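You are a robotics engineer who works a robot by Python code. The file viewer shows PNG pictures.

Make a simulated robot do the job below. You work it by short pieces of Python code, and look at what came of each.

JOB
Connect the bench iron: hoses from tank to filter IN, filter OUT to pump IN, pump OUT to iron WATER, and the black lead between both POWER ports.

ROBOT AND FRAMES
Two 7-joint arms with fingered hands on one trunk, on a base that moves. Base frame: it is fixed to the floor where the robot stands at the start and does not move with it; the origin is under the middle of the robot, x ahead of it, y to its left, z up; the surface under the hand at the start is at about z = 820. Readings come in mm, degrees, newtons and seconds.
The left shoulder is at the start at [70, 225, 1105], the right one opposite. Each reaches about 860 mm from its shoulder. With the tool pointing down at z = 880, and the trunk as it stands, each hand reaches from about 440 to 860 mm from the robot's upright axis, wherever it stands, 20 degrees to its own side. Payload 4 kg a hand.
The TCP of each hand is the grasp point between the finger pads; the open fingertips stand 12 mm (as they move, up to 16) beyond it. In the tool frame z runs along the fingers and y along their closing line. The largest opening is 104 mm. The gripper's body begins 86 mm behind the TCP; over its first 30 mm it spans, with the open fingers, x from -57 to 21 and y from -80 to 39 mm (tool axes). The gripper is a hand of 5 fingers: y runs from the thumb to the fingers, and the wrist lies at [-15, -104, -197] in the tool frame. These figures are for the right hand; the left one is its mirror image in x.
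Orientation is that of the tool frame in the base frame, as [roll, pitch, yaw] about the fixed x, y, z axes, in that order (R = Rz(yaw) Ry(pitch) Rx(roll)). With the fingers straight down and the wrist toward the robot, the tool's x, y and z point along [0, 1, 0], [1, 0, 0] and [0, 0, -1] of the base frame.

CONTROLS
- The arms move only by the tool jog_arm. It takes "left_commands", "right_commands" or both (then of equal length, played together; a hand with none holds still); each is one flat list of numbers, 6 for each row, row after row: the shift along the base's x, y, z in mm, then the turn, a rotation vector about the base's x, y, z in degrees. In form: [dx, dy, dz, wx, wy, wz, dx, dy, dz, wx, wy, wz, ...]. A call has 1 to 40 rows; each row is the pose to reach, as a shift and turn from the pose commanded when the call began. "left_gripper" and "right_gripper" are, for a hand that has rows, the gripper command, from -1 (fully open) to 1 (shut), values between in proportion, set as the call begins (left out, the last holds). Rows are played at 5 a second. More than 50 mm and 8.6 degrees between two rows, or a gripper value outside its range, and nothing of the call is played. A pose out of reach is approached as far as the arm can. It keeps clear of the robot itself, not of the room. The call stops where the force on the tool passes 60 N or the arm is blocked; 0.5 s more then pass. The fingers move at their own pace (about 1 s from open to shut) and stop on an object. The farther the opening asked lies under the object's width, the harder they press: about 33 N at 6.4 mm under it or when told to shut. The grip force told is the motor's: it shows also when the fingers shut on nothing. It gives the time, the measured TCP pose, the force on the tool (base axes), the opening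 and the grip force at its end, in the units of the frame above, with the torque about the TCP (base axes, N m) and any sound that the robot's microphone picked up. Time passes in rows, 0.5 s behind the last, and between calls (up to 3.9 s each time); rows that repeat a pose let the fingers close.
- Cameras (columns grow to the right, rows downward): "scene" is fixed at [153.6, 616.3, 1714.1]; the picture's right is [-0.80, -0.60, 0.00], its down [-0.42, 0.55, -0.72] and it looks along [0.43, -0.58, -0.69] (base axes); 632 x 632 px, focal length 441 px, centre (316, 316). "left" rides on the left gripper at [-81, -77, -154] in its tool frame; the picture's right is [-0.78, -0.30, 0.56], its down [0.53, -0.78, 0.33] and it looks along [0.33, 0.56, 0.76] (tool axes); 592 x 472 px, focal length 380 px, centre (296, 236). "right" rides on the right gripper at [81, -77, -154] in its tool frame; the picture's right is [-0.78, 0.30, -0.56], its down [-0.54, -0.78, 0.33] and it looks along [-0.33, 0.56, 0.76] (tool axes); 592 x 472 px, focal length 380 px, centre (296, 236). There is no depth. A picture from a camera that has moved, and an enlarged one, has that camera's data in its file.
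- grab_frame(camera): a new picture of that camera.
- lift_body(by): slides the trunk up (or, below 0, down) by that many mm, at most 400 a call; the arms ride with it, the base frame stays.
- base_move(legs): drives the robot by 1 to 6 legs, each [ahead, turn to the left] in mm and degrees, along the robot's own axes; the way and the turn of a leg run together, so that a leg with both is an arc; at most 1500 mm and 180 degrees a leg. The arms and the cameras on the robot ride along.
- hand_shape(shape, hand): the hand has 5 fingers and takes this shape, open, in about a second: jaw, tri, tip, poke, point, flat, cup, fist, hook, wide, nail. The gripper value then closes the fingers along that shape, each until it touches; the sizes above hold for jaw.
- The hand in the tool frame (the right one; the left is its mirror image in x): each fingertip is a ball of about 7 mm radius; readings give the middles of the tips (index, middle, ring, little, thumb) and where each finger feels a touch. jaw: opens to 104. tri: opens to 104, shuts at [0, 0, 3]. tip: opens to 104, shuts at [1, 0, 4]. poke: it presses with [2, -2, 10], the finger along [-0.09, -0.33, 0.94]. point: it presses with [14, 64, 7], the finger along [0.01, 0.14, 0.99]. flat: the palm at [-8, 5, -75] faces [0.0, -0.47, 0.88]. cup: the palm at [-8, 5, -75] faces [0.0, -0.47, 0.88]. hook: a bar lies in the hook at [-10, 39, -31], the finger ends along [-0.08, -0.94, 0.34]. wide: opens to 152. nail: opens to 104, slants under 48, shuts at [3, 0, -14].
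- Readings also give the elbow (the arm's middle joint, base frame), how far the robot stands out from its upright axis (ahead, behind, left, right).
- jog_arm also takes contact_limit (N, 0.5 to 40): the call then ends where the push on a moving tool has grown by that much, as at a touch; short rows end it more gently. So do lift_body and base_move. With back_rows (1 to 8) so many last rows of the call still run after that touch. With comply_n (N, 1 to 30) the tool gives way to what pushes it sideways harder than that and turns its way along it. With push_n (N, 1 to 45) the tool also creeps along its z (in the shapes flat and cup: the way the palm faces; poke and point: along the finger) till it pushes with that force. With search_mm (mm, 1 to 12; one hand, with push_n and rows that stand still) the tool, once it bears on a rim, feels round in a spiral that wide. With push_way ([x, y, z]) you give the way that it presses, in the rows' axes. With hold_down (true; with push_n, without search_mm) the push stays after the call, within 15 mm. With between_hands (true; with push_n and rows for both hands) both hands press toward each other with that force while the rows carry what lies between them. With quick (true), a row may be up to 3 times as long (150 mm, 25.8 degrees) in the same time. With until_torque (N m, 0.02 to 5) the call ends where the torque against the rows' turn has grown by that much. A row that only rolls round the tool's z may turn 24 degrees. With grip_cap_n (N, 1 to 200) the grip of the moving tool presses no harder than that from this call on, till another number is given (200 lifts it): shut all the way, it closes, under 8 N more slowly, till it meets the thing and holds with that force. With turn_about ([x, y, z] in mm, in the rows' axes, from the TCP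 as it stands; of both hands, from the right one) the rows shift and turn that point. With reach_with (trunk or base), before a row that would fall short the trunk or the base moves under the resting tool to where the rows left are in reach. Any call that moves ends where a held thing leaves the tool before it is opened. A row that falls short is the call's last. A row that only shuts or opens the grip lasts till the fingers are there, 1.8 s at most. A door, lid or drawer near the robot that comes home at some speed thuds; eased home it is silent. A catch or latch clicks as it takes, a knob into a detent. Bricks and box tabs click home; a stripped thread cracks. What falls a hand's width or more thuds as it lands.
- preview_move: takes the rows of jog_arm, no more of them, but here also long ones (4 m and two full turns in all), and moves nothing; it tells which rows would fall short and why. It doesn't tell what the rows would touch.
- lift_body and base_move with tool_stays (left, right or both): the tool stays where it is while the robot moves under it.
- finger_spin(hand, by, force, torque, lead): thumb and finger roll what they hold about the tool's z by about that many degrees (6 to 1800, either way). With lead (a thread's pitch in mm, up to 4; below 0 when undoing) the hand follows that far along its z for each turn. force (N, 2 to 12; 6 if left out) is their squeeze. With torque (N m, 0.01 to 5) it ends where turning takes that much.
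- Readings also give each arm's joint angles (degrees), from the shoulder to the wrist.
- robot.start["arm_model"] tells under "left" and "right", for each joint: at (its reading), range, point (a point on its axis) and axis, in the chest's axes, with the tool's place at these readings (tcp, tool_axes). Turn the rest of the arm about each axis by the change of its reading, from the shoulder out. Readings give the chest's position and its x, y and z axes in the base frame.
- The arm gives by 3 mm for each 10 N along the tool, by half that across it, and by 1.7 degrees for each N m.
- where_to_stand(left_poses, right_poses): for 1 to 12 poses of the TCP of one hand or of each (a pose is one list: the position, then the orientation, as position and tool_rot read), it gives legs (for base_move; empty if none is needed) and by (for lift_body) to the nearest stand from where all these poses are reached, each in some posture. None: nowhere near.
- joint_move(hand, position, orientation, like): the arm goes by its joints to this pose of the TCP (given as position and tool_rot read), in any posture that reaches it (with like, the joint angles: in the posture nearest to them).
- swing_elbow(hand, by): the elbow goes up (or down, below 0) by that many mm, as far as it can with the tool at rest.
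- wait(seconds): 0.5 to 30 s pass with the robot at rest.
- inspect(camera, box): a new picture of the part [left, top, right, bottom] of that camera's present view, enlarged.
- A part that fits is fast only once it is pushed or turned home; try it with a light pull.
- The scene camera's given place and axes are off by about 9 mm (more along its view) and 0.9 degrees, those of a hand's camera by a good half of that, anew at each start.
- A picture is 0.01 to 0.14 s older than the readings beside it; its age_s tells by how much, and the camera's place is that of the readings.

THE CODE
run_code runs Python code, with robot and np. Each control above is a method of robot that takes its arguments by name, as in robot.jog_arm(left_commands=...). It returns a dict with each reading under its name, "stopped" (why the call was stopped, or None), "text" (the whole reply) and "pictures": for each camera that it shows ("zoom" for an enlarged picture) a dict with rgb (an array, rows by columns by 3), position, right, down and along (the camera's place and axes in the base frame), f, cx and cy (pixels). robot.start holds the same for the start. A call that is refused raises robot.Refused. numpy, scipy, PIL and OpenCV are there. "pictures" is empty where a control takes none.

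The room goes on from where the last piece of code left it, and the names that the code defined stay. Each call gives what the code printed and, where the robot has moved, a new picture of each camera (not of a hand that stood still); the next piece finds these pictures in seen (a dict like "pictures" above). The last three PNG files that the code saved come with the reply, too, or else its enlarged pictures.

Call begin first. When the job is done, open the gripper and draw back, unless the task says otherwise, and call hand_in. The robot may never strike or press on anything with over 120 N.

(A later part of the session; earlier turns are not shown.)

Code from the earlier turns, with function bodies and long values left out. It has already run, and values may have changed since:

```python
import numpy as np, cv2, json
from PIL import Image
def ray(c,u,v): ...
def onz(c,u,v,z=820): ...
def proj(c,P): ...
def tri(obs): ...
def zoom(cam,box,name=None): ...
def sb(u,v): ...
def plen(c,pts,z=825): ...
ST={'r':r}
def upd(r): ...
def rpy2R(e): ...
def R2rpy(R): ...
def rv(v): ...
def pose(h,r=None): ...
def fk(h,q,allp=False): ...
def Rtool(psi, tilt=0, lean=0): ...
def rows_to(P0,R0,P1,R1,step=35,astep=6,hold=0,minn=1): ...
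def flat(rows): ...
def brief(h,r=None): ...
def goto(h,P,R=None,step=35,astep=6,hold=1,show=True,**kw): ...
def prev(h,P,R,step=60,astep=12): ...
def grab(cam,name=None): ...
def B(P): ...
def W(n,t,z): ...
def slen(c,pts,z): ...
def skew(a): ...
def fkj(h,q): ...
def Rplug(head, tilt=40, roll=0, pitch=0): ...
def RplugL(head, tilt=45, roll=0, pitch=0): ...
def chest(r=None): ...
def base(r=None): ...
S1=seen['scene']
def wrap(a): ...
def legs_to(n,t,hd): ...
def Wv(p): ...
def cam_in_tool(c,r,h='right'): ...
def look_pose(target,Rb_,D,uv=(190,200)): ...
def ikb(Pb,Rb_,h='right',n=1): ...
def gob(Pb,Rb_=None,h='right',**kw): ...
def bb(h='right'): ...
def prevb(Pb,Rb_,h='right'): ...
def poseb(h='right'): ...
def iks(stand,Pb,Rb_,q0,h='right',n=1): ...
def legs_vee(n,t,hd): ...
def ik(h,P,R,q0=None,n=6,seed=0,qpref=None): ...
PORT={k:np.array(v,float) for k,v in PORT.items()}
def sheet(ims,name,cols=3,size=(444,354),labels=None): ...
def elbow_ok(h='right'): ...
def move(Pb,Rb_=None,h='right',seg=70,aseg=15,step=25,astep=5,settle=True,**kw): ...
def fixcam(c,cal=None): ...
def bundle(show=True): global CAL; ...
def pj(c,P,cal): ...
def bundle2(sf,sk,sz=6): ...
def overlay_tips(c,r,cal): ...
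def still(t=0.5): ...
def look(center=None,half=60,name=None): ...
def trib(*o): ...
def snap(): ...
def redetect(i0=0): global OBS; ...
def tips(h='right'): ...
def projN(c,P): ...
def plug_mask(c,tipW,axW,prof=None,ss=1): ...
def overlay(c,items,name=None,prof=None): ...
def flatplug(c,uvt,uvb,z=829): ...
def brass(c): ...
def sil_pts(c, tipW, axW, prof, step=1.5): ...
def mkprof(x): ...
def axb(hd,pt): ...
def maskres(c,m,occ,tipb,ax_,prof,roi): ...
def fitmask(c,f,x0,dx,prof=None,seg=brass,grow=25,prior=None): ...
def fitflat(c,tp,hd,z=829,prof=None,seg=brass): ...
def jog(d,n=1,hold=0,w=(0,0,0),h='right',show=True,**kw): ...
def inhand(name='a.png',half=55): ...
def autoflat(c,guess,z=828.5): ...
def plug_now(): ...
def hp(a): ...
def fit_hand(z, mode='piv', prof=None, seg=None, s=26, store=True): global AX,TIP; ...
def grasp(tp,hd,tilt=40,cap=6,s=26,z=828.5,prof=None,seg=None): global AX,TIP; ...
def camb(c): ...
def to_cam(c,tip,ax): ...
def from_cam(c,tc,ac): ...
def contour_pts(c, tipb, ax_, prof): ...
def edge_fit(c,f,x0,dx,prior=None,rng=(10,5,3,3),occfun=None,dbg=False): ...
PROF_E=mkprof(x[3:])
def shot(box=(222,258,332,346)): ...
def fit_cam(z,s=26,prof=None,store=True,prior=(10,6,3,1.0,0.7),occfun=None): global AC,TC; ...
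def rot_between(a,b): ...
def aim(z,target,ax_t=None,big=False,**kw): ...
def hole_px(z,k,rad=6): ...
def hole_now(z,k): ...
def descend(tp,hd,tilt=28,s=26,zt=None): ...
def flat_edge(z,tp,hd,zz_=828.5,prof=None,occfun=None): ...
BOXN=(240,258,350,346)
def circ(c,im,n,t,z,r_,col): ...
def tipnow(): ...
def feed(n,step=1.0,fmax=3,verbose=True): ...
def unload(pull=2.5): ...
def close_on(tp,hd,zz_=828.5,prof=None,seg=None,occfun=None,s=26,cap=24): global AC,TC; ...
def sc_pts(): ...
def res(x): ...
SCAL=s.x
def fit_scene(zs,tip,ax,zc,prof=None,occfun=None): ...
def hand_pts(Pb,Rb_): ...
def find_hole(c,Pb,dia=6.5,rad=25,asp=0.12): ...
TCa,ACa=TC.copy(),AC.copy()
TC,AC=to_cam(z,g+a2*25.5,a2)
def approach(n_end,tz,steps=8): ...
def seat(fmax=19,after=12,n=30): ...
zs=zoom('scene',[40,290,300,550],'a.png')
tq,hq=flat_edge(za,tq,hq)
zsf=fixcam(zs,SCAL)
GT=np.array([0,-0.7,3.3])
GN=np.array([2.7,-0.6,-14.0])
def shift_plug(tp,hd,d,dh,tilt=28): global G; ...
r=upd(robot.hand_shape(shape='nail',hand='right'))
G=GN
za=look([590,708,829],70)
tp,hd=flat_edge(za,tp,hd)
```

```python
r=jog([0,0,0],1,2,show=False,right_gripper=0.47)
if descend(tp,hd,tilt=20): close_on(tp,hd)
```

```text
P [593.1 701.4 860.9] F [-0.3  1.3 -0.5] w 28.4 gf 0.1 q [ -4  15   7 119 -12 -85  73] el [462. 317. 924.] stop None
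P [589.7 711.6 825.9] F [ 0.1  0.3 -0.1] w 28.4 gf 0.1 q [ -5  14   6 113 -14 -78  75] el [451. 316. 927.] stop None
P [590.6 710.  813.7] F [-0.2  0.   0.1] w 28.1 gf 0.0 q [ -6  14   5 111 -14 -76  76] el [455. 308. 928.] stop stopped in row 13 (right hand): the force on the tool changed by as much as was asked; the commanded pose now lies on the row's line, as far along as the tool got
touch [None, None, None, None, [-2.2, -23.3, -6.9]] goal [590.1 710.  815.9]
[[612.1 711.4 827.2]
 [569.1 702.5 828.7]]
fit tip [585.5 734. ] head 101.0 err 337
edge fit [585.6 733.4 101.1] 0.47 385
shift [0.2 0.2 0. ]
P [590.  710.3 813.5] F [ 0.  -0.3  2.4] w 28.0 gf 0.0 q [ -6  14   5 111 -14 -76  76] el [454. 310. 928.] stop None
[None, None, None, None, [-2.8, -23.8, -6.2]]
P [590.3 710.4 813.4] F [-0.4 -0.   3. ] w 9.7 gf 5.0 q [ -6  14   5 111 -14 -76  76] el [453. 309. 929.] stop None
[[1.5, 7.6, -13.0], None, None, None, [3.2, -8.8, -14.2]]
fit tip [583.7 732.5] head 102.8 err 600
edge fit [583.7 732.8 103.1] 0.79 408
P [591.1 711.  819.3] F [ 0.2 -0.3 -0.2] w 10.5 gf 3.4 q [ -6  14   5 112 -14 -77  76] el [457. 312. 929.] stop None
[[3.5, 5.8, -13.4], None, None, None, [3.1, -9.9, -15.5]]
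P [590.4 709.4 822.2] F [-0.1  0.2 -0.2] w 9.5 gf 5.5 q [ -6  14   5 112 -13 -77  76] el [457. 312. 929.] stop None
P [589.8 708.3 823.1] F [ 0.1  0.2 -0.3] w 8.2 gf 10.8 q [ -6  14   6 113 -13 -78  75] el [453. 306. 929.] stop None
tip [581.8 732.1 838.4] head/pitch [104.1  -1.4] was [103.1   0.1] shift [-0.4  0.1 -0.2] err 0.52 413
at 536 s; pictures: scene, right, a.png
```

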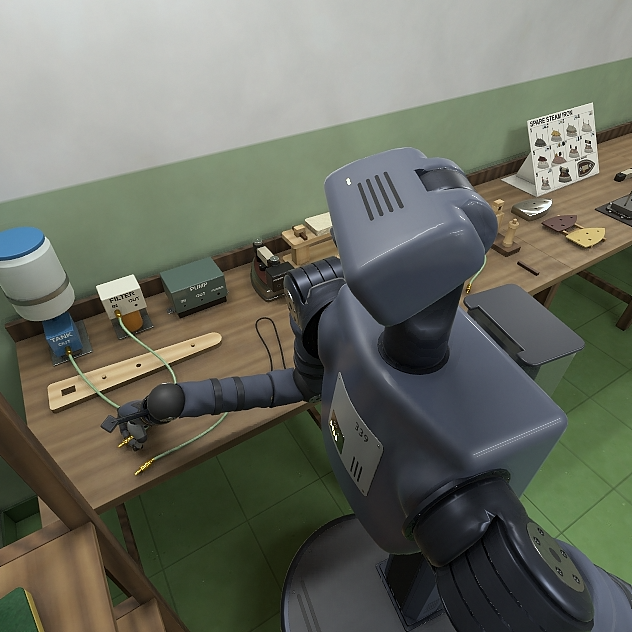

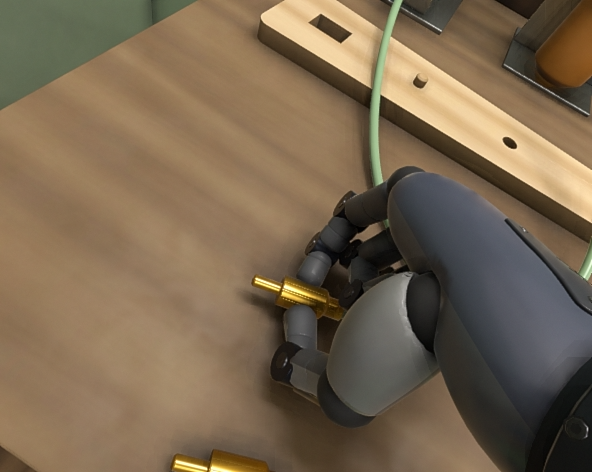

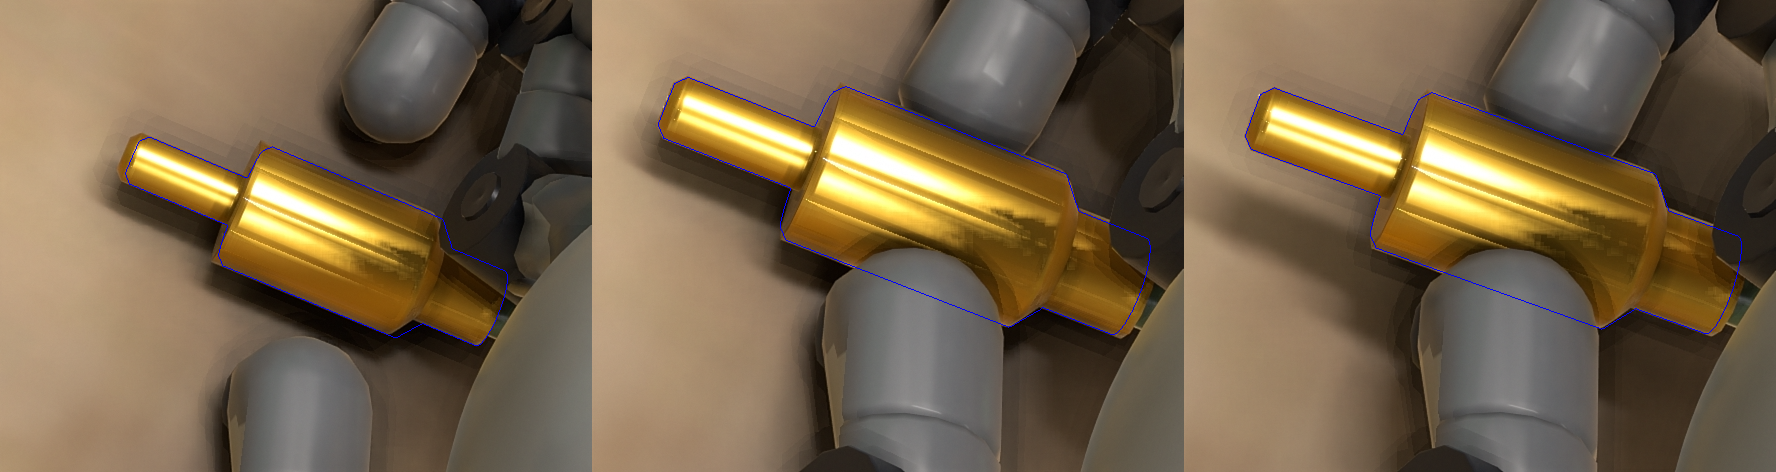

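```python
print(TC,AC.round(3).tolist(),TC-26*AC,'prev',TCa,ACa.round(3).tolist(),TCa-26*ACa)
ok=move(poseb()[0]+[5,0,55],step=8)
for P_,h_,ro in [([665,640,915],72,0),([750,550,920],35,5),([820,470,895],5,10)]:
    if ok: ok=move(P_,Rplug(h_,20,ro),step=10,astep=3)
z=shot(BOXN);i1=fit_cam(z,prior=(10,30,3,3,5),store=False);i1=fit_cam(z,prior=(10,2,3,1,0.3))
Image.fromarray(i1).save('a.png')
```

```text
[-20.6  20.7 181.2] [-0.936, -0.348, -0.058] [  3.7  29.8 182.6] prev [-20.8  19.2 179.1] [-0.922, -0.385, -0.044] [  3.2  29.2 180.3]
P [595.3 709.3 877.4] F [ 0.2 -0.2  0.1] w 8.2 gf 10.6 q [ -2  16   7 119 -11 -87  71] el [467. 329. 930.] stop None
P [665.2 640.5 914.2] F [-0.2 -0.  -0.8] w 8.1 gf 10.8 q [   0   14   16  122  -22 -104   82] el [464. 343. 930.] stop None
P [750.1 549.9 919.2] F [ 0.3 -0.2 -0.4] w 8.2 gf 10.8 q [   8   12   34  115  -32 -113   91] el [462. 382. 933.] stop None
P [820.9 473.1 895.6] F [ 0.4 -0.2 -0.3] w 8.3 gf 10.8 q [  17   13   53  101  -41 -110  102] el [480. 425. 946.] stop None
tip [846.8 475.1 908.3] head/pitch [ 6.2 -2.5] was [ 7.9 -1.1] shift [ 0.  -0.   1.1] err 0.51 393
tip [846.8 475.4 909.4] head/pitch [ 6.4 -1.8] was [ 7.9 -1.1] shift [ 0.  -0.1  0.2] err 0.53 395
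at 550 s; pictures: scene, right, a.png
```

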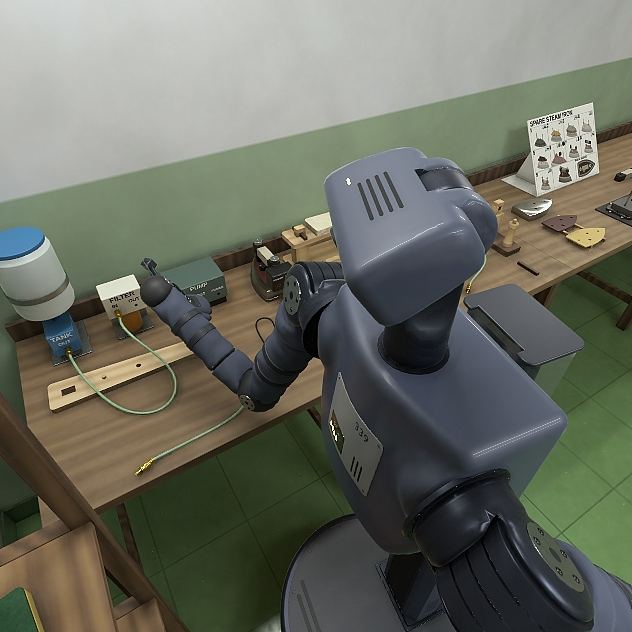

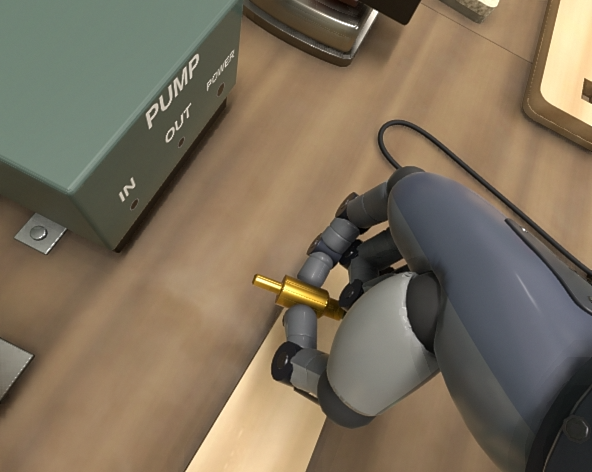

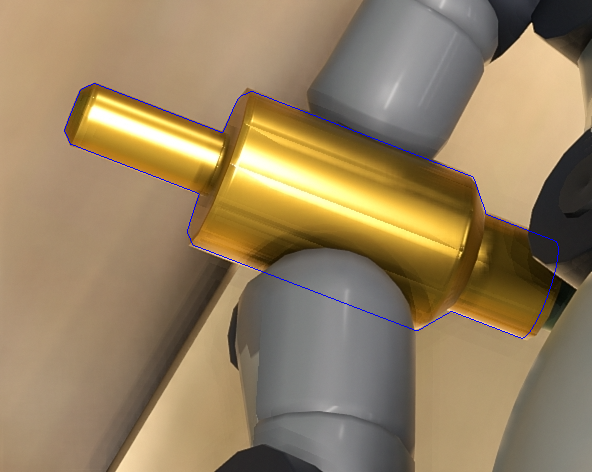

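```python
def hole_meas(k,rad=3.5):
    z=look(PORT[k],50);d=find_hole(z,PORT[k],10 if 'pow' in k else 7.2,rad=rad)
    if d is None: return z,None
    H=B(onz(z,d[0][0],d[0][1],PORT[k][2]));im=z['rgb'].copy();cv2.drawMarker(im,(int(d[0][0]),int(d[0][1])),(0,255,0),0,12,1);z=dict(z);z['rgb']=im
    return z,H
def line_up(k,prof=None,occfun=None,dists=(56,48,40,32),s=26):
    z=shot(BOXN);aim(z,PORT[k]-[dists[0],0,0],[1,0,0],big=True)
    z=shot(BOXN);ims=[fit_cam(z,prof=prof,prior=(10,2,3,1,0.3),occfun=occfun,s=s)];aim(z,PORT[k]-[dists[0],0,0],[1,0,0]);Hs=[]
    for i,d in enumerate(dists):
        if i: jog([dists[i-1]-d,0,0],2,2,show=False)
        zh,H=hole_meas(k);t_,a_=from_cam(zh,TC,AC);print('hole',H,'tip',t_,np.array(hp(a_)));ims.append(zh['rgb'])
        if H is not None: Hs.append(H)
    sheet(ims,'b.png',cols=3)
    return np.mean(Hs,axis=0) if Hs else None
PORT['pin']=np.array([930.5,456.6,866.4])
H=line_up('pin');print(H)
```

```text
P [848.3 455.5 850.5] F [ 0.1 -0.6 -0.7] w 8.3 gf 10.4 q [  18   14   57   90  -42 -102  111] el [489. 424. 950.] stop None
tip [873.6 456.2 865.1] head/pitch [ 0.  -0.3] was [-0.1 -0. ] shift [-0. -0.  0.] err 0.52 399
P [850.2 456.8 849.6] F [ 0.2  0.1 -0.5] w 8.1 gf 10.8 q [  18   14   57   90  -42 -101  111] el [485. 426. 949.] stop None
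hole [931.2 456.9 866.4] tip [876.  457.3 867.2] [-0.  -0.1]
hole [929.7 457.5 866.4] tip [882.6 457.5 866.2] [-0.  -0.1]
hole [930.7 458.3 866.4] tip [892.1 459.  865.5] [-0. -0.]
hole [931.8 458.  866.4] tip [900.9 458.9 866.9] [ 0.  -0.1]
[930.8 457.7 866.4]
at 560 s; pictures: scene, right, b.png
```

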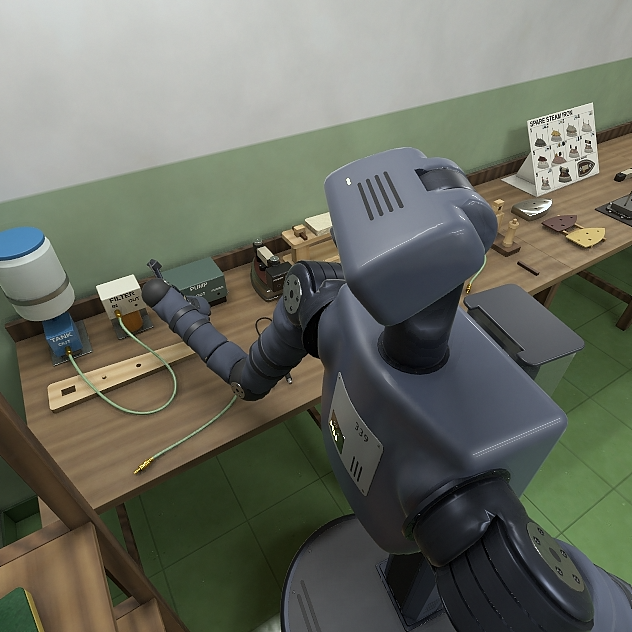

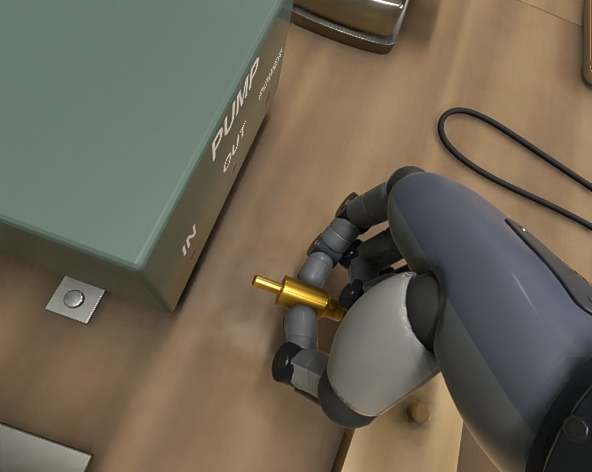

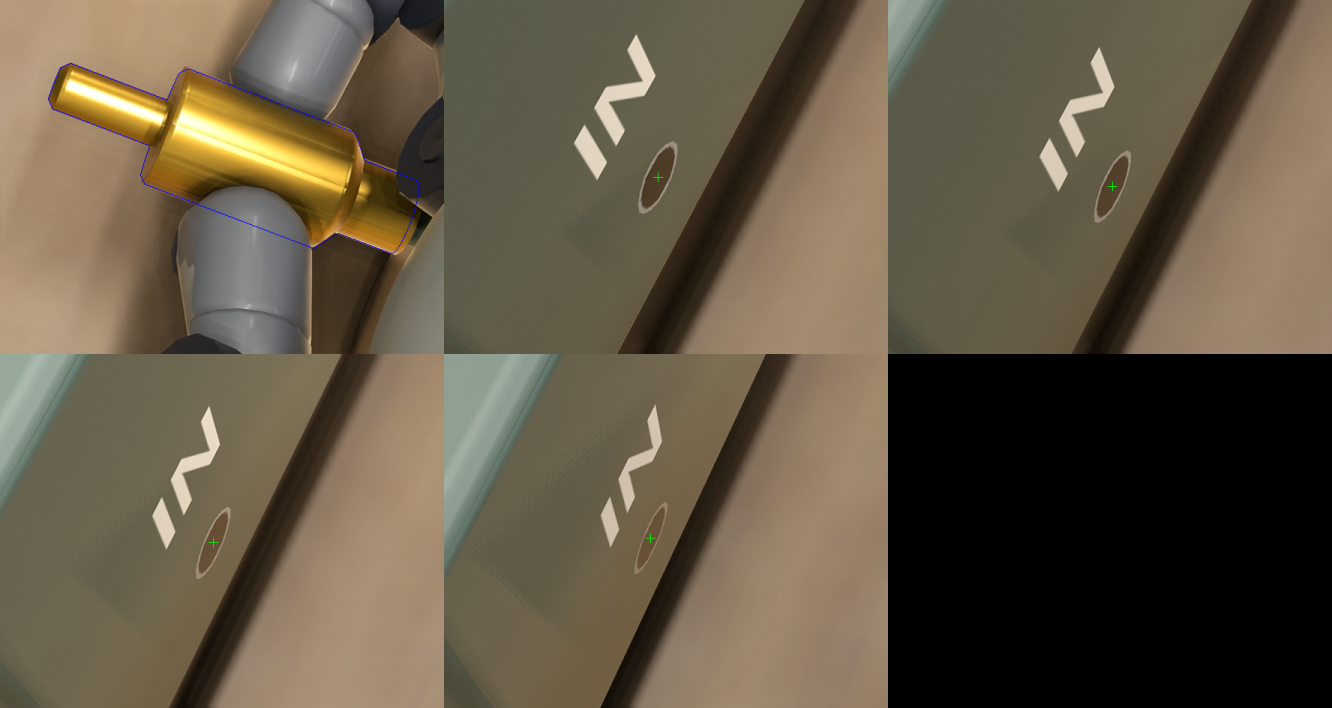

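```python
def enter(k,H,dz=0.4,dt=0.0):
    if not approach(H[0]-5,[H[1]+dt,H[2]+dz]): return False
    z,t_,F=feed(10,fmax=3.2)
    overlay(z,[from_cam(z,TC,AC)],'a.png',prof=PROF_CUR)
    return t_[0]>H[0]+3 and F[0]>-3.3 and not ST['r']['stopped']
PROF_CUR=PROF_E
ok=enter('pin',H);print(ok)
```

```text
t [458.9 458.6 457.9 458.5 458.6 457.8 458.1 457.2 458.1] z [867.  866.4 867.1 866.3 867.6 868.  867.5 868.4 866.9] n 923.2332148418111
correct [-0.4 -0.5]
0 [924.7 457.4 867.2] [ 0.6 -0.  -0.2] 8.4 10.7  
1 [924.8 456.2 865.7] [ 0.1  0.1 -0.5] 8.4 11.0  
2 [927.2 457.1 867.5] [-0.  -0.1 -0.3] 8.4 10.5  
3 [928.5 457.1 865.8] [-0.2  0.2 -0.2] 8.4 10.9  
4 [928.5 456.2 866.6] [-0.5  0.2 -0.5] 8.4 10.7  
5 [931.1 456.7 867. ] [ 0.   0.2 -0.3] 8.4 10.4  
6 [930.1 457.4 867.6] [-0.3  0.1  0.3] 8.4 10.5  
7 [932.1 456.4 867. ] [-0.3 -0.1 -0.3] 8.4 10.9  
8 [932.6 456.8 867.2] [-0.3  0.2 -0.5] 8.4 10.7  
9 [933.4 456.5 867. ] [-0.8  0.2 -0.9] 8.2 10.2  
False
at 577 s; pictures: scene, right, a.png
```

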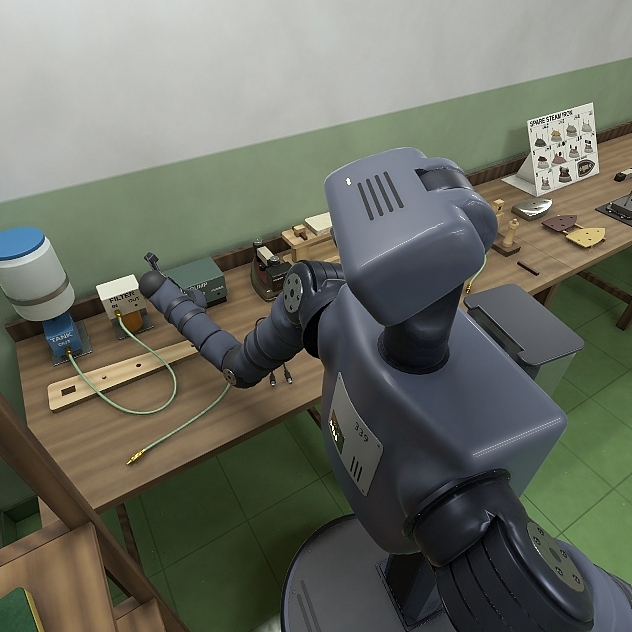

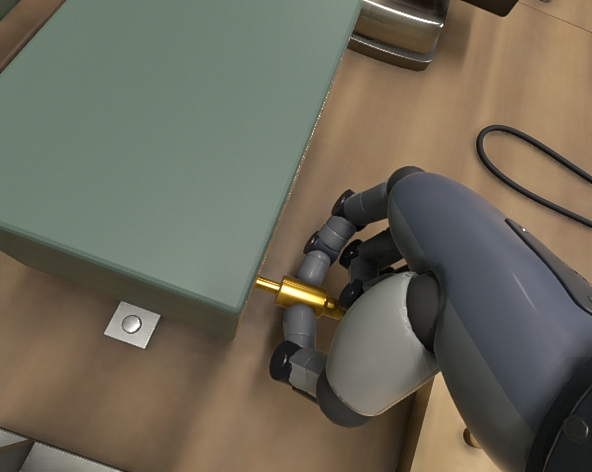

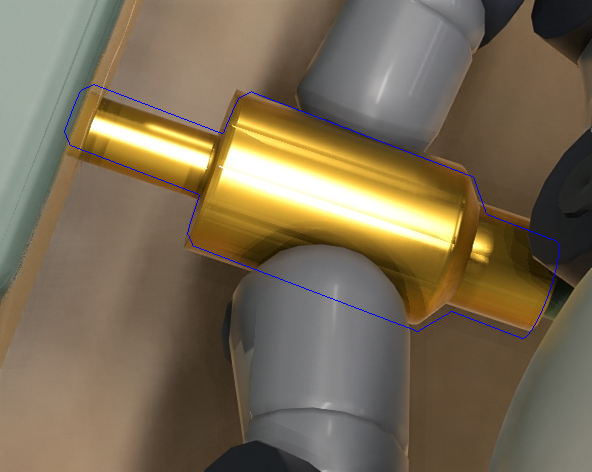

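```python
z,t_,F=feed(3,fmax=4)
if F[0]>-4:
    z,sn=seat()
overlay(z,[from_cam(z,TC,AC)],'a.png',prof=PROF_E);print(ST['r'].get('right_touch'))
```

```text
0 [934.  457.8 866.9] [-0.8  0.  -0.7] 7.6 13.0  
1 [936.2 456.5 865.7] [-1.4  0.8  0.1] 7.9 12.7  
2 [936.8 456.3 866. ] [-1.7  0.6 -0.5] 7.8 11.1  
0 [937.8 456.5 866.9] [-1.4  0.4 -0.5] 7.8 10.6  
1 [938.7 458.  867.3] [-1.9  0.9 -0.2] 8.0 21.6  
2 [939.7 456.9 866.5] [-2.9  0.1 -0.1] 7.9 14.4  
3 [940.2 455.8 865.9] [-2.9  1.3 -0.1] 7.9 23.4  
4 [940.5 455.9 865.8] [-5.   1.  -0.4] 8.0 23.9  
5 [940.5 456.  865.8] [-5.   0.7 -0.2] 8.0 23.7  
6 [940.9 456.8 865.6] [-6.6  0.9 -0.8] 8.0 23.7  
7 [940.9 456.8 865.6] [-7.   0.9 -0.8] 8.0 24.1  
8 [941.3 456.7 867.5] [-8.2  1.  -0.3] 8.0 24.0  
9 [941.6 456.6 867.4] [-8.8  1.4 -0.1] 8.0 24.4  
10 [942.9 457.4 867.5] [-10.8   0.7  -0.6] 8.0 24.0  
11 [943.4 457.4 867.3] [-11.7   1.   -0.1] 8.0 23.9  
12 [945.9 457.2 867.3] [-8.8  1.1  0.2] 8.0 24.0  ['heard: snap']
13 [946.7 457.5 866. ] [-8.9  0.3  0.2] 8.0 24.4  
14 [947.  457.4 866.1] [-12.    0.6  -1.2] 8.0 23.3  
[[3.6, 6.7, -13.4], None, None, None, [2.8, -8.6, -13.5]]
at 598 s; pictures: scene, right, a.png
```

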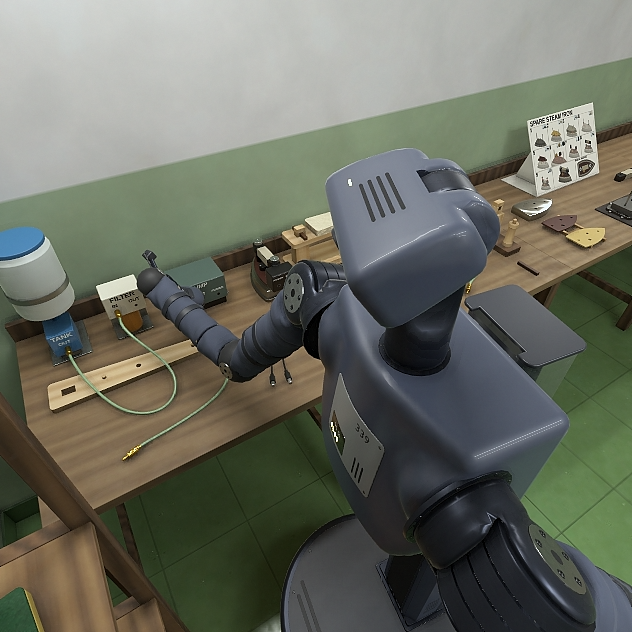

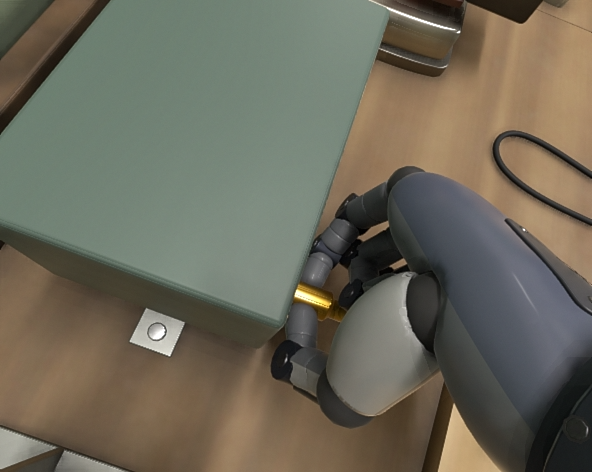

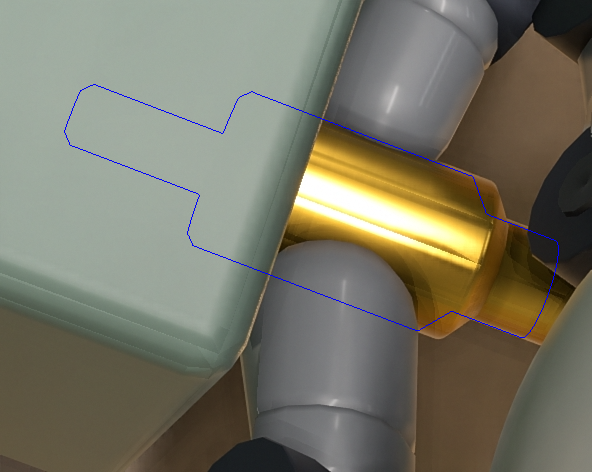

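```python
def release(k):
    z=unload()
    r=jog([1,0,0],1,1,show=False)
    r=jog([0,0,0],1,5,right_gripper=0.4)
    r=jog([-15,0,32],6,1,contact_limit=4)
    r=jog([-35,0,25],5,1,contact_limit=4)
    return look(PORT[k]-[15,0,0],45)
zs=release('pin')
ok=move([760,540,950],Rplug(35,20,5))
if ok: ok=move([640,640,930],Rplug(80,20,0))
if ok: ok=move([560,680,880],Rplug(105,20,0),right_gripper=0.47)
g0=B(onz(fixcam(S1,SCAL),132,452,829));print(g0)
za=look(g0,75)
tp,hd=autoflat(za,g0);tp,hd=flat_edge(za,tp,hd)
sheet([zs['rgb'],overlay(za,[(tp,axb(hd,0))],prof=PROF_E)],'a.png',cols=2,size=(592,472))
```

```text
back -3.0 [946.5 457.4 866. ] [-6.   1.6  0.1]  
back -3.0 [947.3 456.6 866. ] [0.7 1.7 0.1]  
back -0.7 [947.1 456.6 866. ] [3.  1.4 0.9]  
P [920.7 457.7 853.5] F [0.3 0.5 0.3] w 31.9 gf 0.1 q [ 23  24  58  73 -40 -95 112] el [545. 436. 983.] stop None
P [905.7 454.9 882.4] F [ 0.5 -0.  -0.2] w 31.9 gf 0.1 q [  23   23   58   81  -42 -100  108] el [541. 438. 980.] stop None
P [870.  456.4 908.3] F [0.2 0.7 0.1] w 31.9 gf 0.1 q [  24   18   59   92  -47 -105  103] el [513. 457. 973.] stop None
P [761.1 542.  950.1] F [-0.1  0.1 -0. ] w 31.9 gf 0.0 q [  20    3   45  116  -47 -106   73] el [428. 457. 948.] stop None
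P [640.6 642.1 930.2] F [-0.5  0.4 -0.3] w 31.9 gf 0.1 q [   2    4   20  128  -26 -100   66] el [412. 362. 921.] stop None
P [562.4 679.1 879.2] F [-0.2  0.1  0.1] w 28.7 gf 0.1 q [ -9  14   6 127 -11 -87  70] el [452. 290. 929.] stop None
[563.5 712.5 829. ]
fit tip [553.4 731.7] head 108.5 err 9
edge fit [553.6 731.7 108.7] 0.99 329
at 618 s; pictures: scene, right, a.png
```

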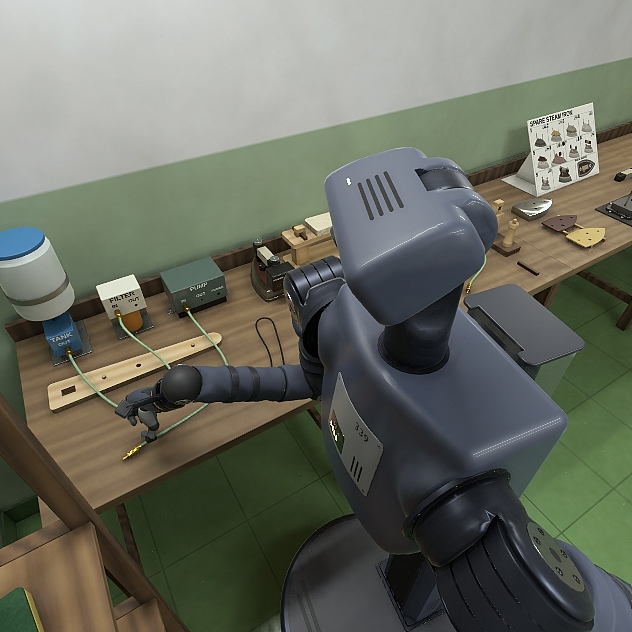

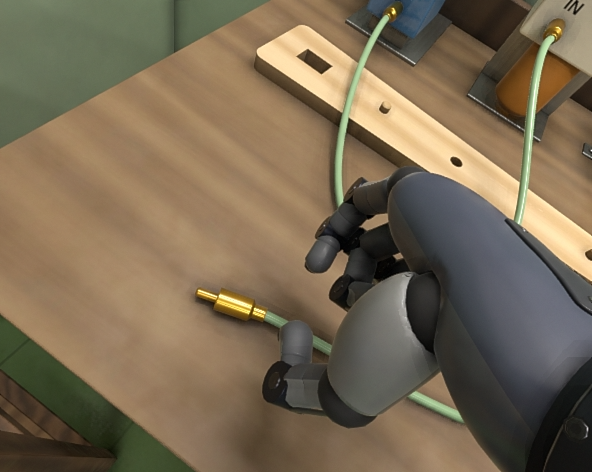

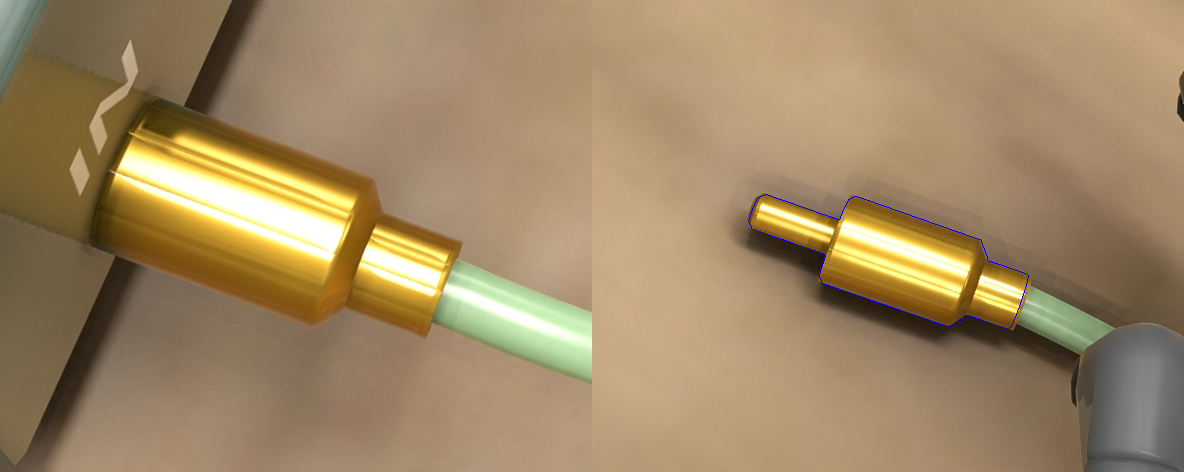

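```python
def free_fit(z,tp,hd,prof=None,occfun=None):
    v=tp-B(np.array(z['position']));v/=np.linalg.norm(v);e1=np.cross(v,[0,0,1.]);e1/=np.linalg.norm(e1);e2=np.cross(v,e1)
    f=lambda x:(tp+e1*x[0]+e2*x[1]+v*x[2],axb(x[3],x[4]),prof or PROF_E)
    x,e,n=edge_fit(z,f,[0,0,0,hd,0],[.12,.12,.6,.4,.8],occfun=occfun);t_,a_,_=f(x);print('free fit',t_,x[3:],'mid',t_-a_*26,round(e,2),n);return t_,a_
zf=look(tp-axb(hd,0)*22,49);t_,a_=free_fit(zf,tp,hd)
overlay(zf,[(t_,a_)],'a.png',prof=PROF_E);
```

```text
free fit [553.8 732.  827.9] [109.7   2.6] mid [562.5 707.5 826.8] 0.35 487
at 619 s; pictures: scene, a.png
```

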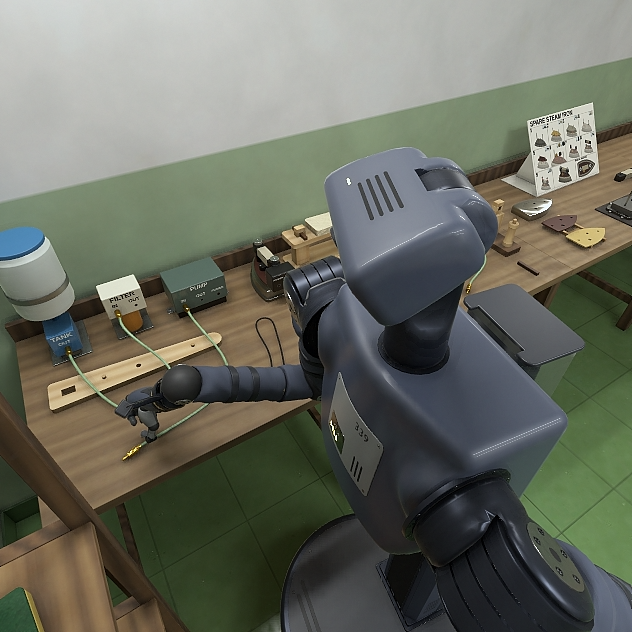

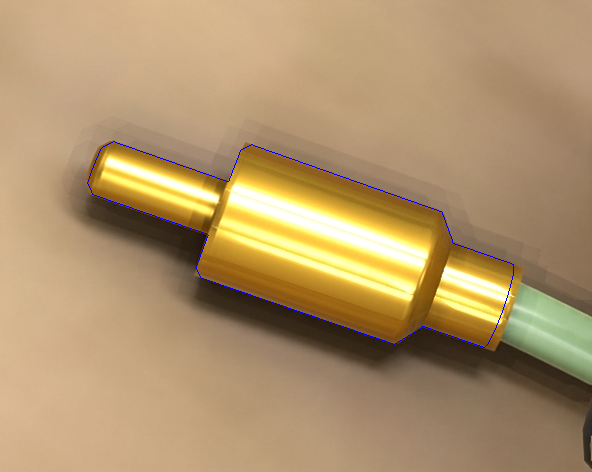

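```python
if descend(tp,hd,tilt=20): close_on(tp,hd)
print(TC,AC.round(3).tolist(),TC-26*AC)
```

```text
P [564.1 699.5 862. ] F [ 0.4  0.5 -0.1] w 28.7 gf 0.0 q [ -7  15   5 122  -9 -82  69] el [462. 298. 928.] stop None
P [560.8 709.5 826.4] F [ 0.2 -0.1  0.6] w 28.7 gf 0.1 q [ -8  14   4 116 -12 -76  71] el [454. 299. 930.] stop None
P [560.9 708.7 814.4] F [-0.5  1.   2.6] w 28.5 gf 0.2 q [ -8  14   4 114 -12 -74  71] el [450. 297. 927.] stop stopped in row 13 (right hand): the force on the tool changed by as much as was asked; the commanded pose now lies on the row's line, as far along as the tool got
touch [None, None, None, None, [-3.1, -24.0, -7.0]] goal [561.7 709.4 815.9]
[[582.  713.6 828.2]
 [541.4 698.  828.2]]
fit tip [550.1 731.2] head 112.4 err 371
edge fit [550.1 731.3 113. ] 0.49 406
shift [-0.7  0.8  0. ]
P [561.  708.9 813.9] F [-0.1  0.5  2.5] w 29.1 gf 0.1 q [ -8  14   4 114 -12 -74  71] el [450. 297. 927.] stop None
[None, None, None, None, [-1.3, -23.3, -8.1]]
P [562.1 709.2 812.8] F [-0.2 -0.2  2.7] w 9.5 gf 4.2 q [ -8  13   4 114 -12 -74  71] el [449. 295. 927.] stop None
[[2.1, 8.2, -11.7], None, None, None, [2.8, -9.4, -14.0]]
fit tip [551.2 731.1] head 112.0 err 523
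edge fit [551.2 731.2 112.4] 0.5 406
P [561.9 710.1 819.8] F [-0.2 -0.4 -0. ] w 10.1 gf 3.3 q [ -8  14   4 115 -11 -75  71] el [448. 300. 925.] stop None
[[2.6, 5.8, -13.4], None, None, None, [3.0, -8.8, -13.7]]
P [562.2 710.6 820.1] F [ 0.1 -0.1 -0. ] w 9.0 gf 4.7 q [ -8  14   4 115 -11 -75  71] el [448. 300. 925.] stop None
P [562.9 710.1 822.4] F [-0.   0.  -0.1] w 8.3 gf 11.0 q [ -8  14   4 115 -11 -75  71] el [448. 300. 930.] stop None
tip [551.3 730.8 839. ] head/pitch [112.3  -0.6] was [112.3  -0.1] shift [-0.3  0.  -0. ] err 0.48 412
[-20.4  20.7 179.8] [-0.936, -0.342, -0.082] [  3.9  29.6 182. ]
at 635 s; pictures: scene, right, a.png
```

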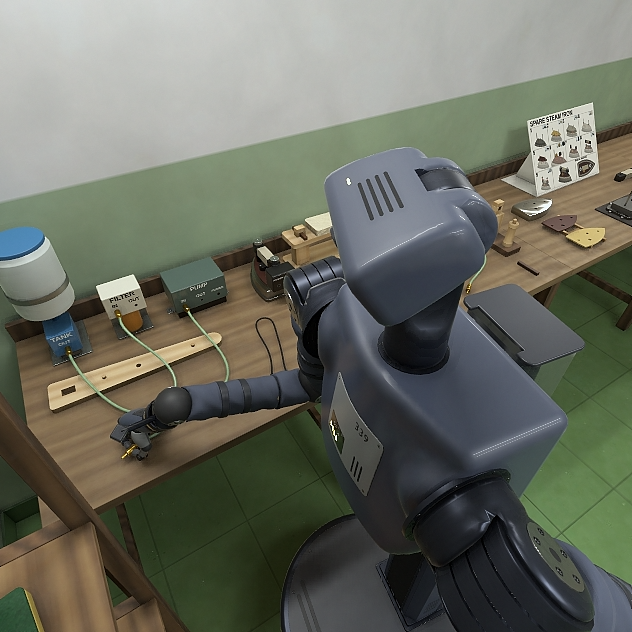

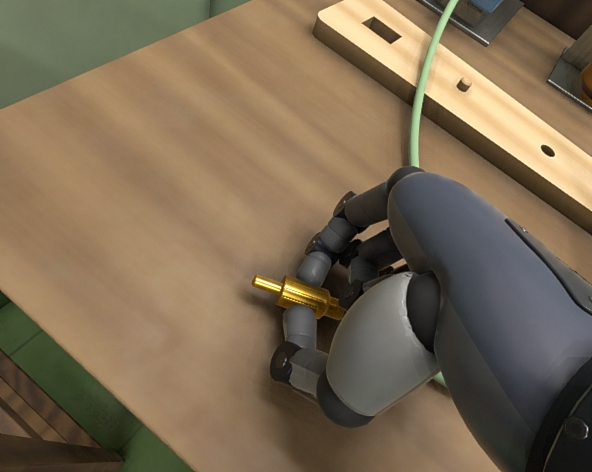

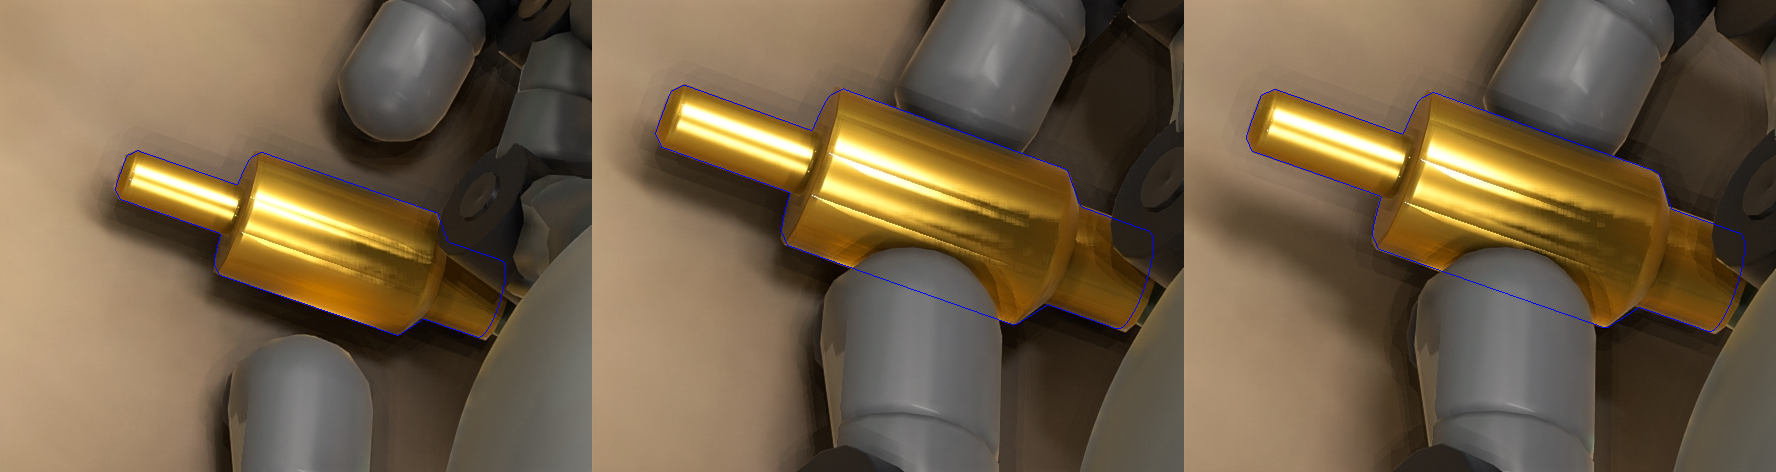

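```python
ok=move(poseb()[0]+[10,-5,55],step=8)
for P_,h_,ro in [([640,660,915],85,0),([730,605,945],45,12),([820,578,930],-1,25)]:
    if ok: ok=move(P_,Rplug(h_,20,ro),step=10,astep=3)
z=shot(BOXN);i1=fit_cam(z,prior=(10,30,3,3,5),store=False);i1=fit_cam(z,prior=(10,2,3,1,0.3))
PORT['fout']=np.array([930.0,580.6,926.4])
if ok: H=line_up('fout');print(H)
```

```text
P [571.9 703.4 878. ] F [-0.  -0.4 -0.1] w 8.3 gf 10.8 q [ -5  16   7 123  -7 -85  66] el [465. 313. 928.] stop None
P [640.  658.5 912.9] F [ 0.1 -0.3 -0.1] w 8.3 gf 10.9 q [ -1  14  14 125 -17 -99  75] el [462. 333. 927.] stop None
P [730.4 605.6 944.4] F [ 0.  -0.6 -0.2] w 8.3 gf 10.2 q [  14   13   32  116  -26 -116   85] el [470. 417. 942.] stop None
P [820.7 577.7 930.1] F [-0.2 -0.3 -0.4] w 8.2 gf 11.0 q [  32   13   50   95  -39 -112  113] el [492. 496. 983.] stop None
tip [848.3 573.4 943.4] head/pitch [-0.4 -0. ] was [2.4 1. ] shift [0.1 0.8 2. ] err 0.59 382
tip [848.4 573.4 945.3] head/pitch [-0.5  0.6] was [2.4 1. ] shift [0.1 0.6 0.4] err 0.51 393
P [846.3 583.7 913.2] F [ 0.4 -0.3 -0.3] w 7.7 gf 10.9 q [  37   12   56   87  -44 -103  110] el [ 493.  518. 1000.] stop None
tip [873.4 580.5 927.5] head/pitch [1.9 0.1] was [-0.   0.1] shift [-0.3 -0.2  0.1] err 0.52 396
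P [846.4 585.5 912.4] F [ 0.3 -0.1  0. ] w 7.7 gf 11.3 q [  38   12   56   86  -45 -104  112] el [ 492.  524. 1003.] stop None
hole [930.  580.7 926.4] tip [873.5 581.9 925.4] [ 0.1 -0.1]
hole [930.1 580.9 926.4] tip [880.7 582.4 926.9] [ 0.2 -0. ]
hole [929.5 581.  926.4] tip [888.2 581.9 926.1] [ 0.2 -0.1]
hole [930.3 579.6 926.4] tip [897.6 581.1 925.4] [ 0.1 -0.1]
[930.  580.5 926.4]
at 659 s; pictures: scene, right, b.png
```

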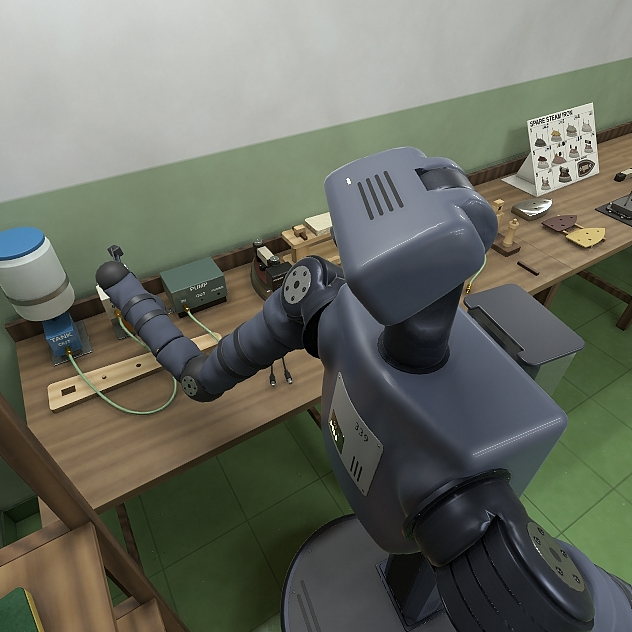

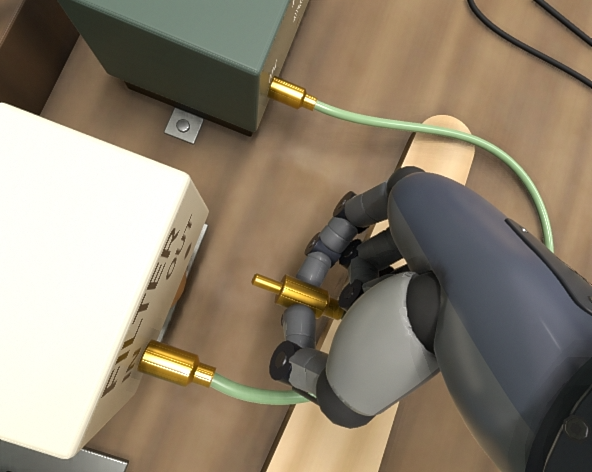

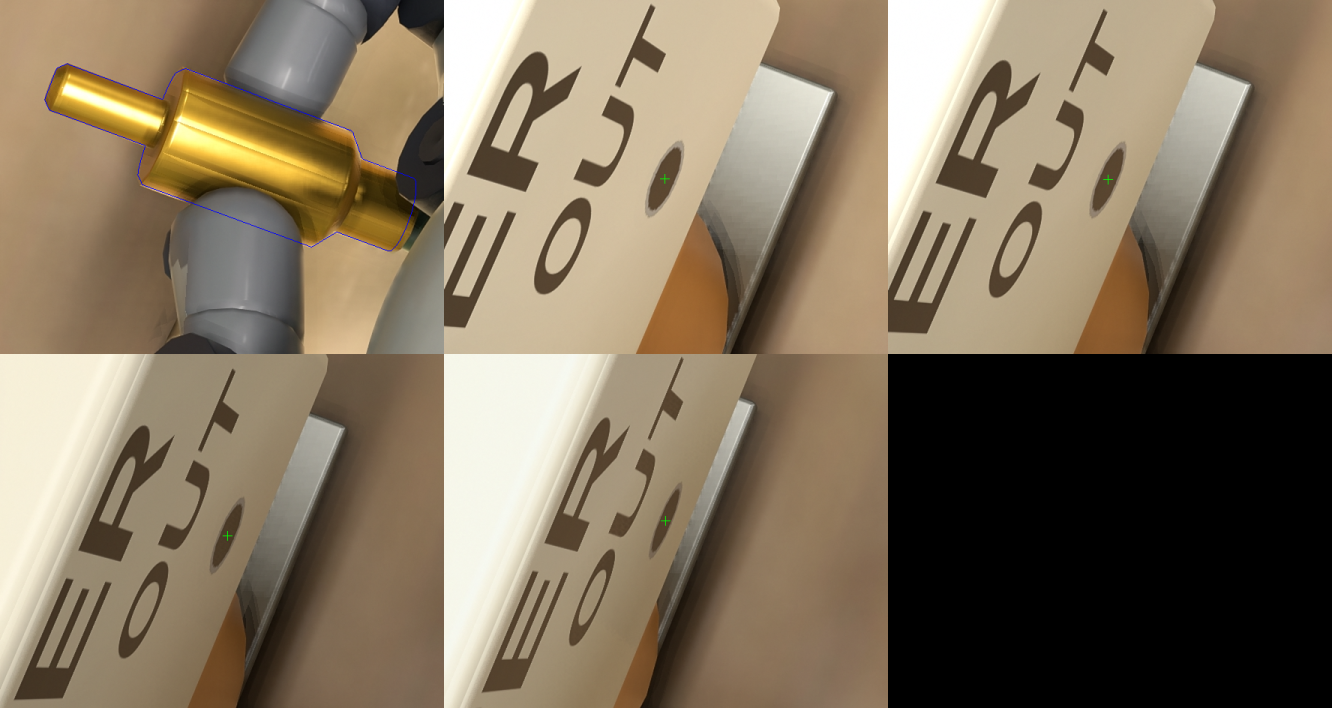

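```python
z=shot(BOXN);i1=fit_cam(z,prior=(10,2,3,1,0.3))
ok=enter('fout',H);print(ok,ST['r'].get('right_touch'))
```

```text
tip [897.6 580.7 925. ] head/pitch [-0.  -1.1] was [ 0.1 -0.1] shift [ 0.2 -0.1 -0.1] err 0.54 396
t [580.7 582.3 582.3 582.4 582.  581.  582.1 581.5 581.9] z [925.  926.6 926.6 925.9 927.  926.  927.1 926.3 926.1] n 925.3131427460373
correct [-1.4  0.3]
0 [925.4 581.  926.8] [-0.2  0.1 -0.3] 8.0 10.9  
1 [925.6 579.4 923.8] [-0.2  0.   0.1] 8.0 10.7  
2 [928.6 579.5 925.9] [ 0.3 -0.4 -0.6] 8.0 10.9  
3 [929.  580.5 926.1] [-0.1  0.1 -0.5] 8.0 10.7  
4 [929.  580.5 926. ] [-0.   0.1 -0.3] 8.0 10.9  
5 [930.5 581.3 926.2] [ 0.3 -0.2 -0.4] 8.0 11.0  
6 [932.5 579.1 925.6] [ 0.2  0.3 -0.5] 8.0 11.3  
7 [933.1 580.8 925.9] [-1.1 -0.5 -0.8] 8.0 11.0  
8 [933.6 580.2 925.8] [-1.3 -0.3 -0.6] 8.0 10.6  
9 [935.3 579.3 925.4] [-2.  -0.4 -1.1] 7.2 11.1  
True [[2.1, 6.3, -14.2], None, None, None, [3.2, -8.5, -15.9]]
at 675 s; pictures: scene, right, a.png
```

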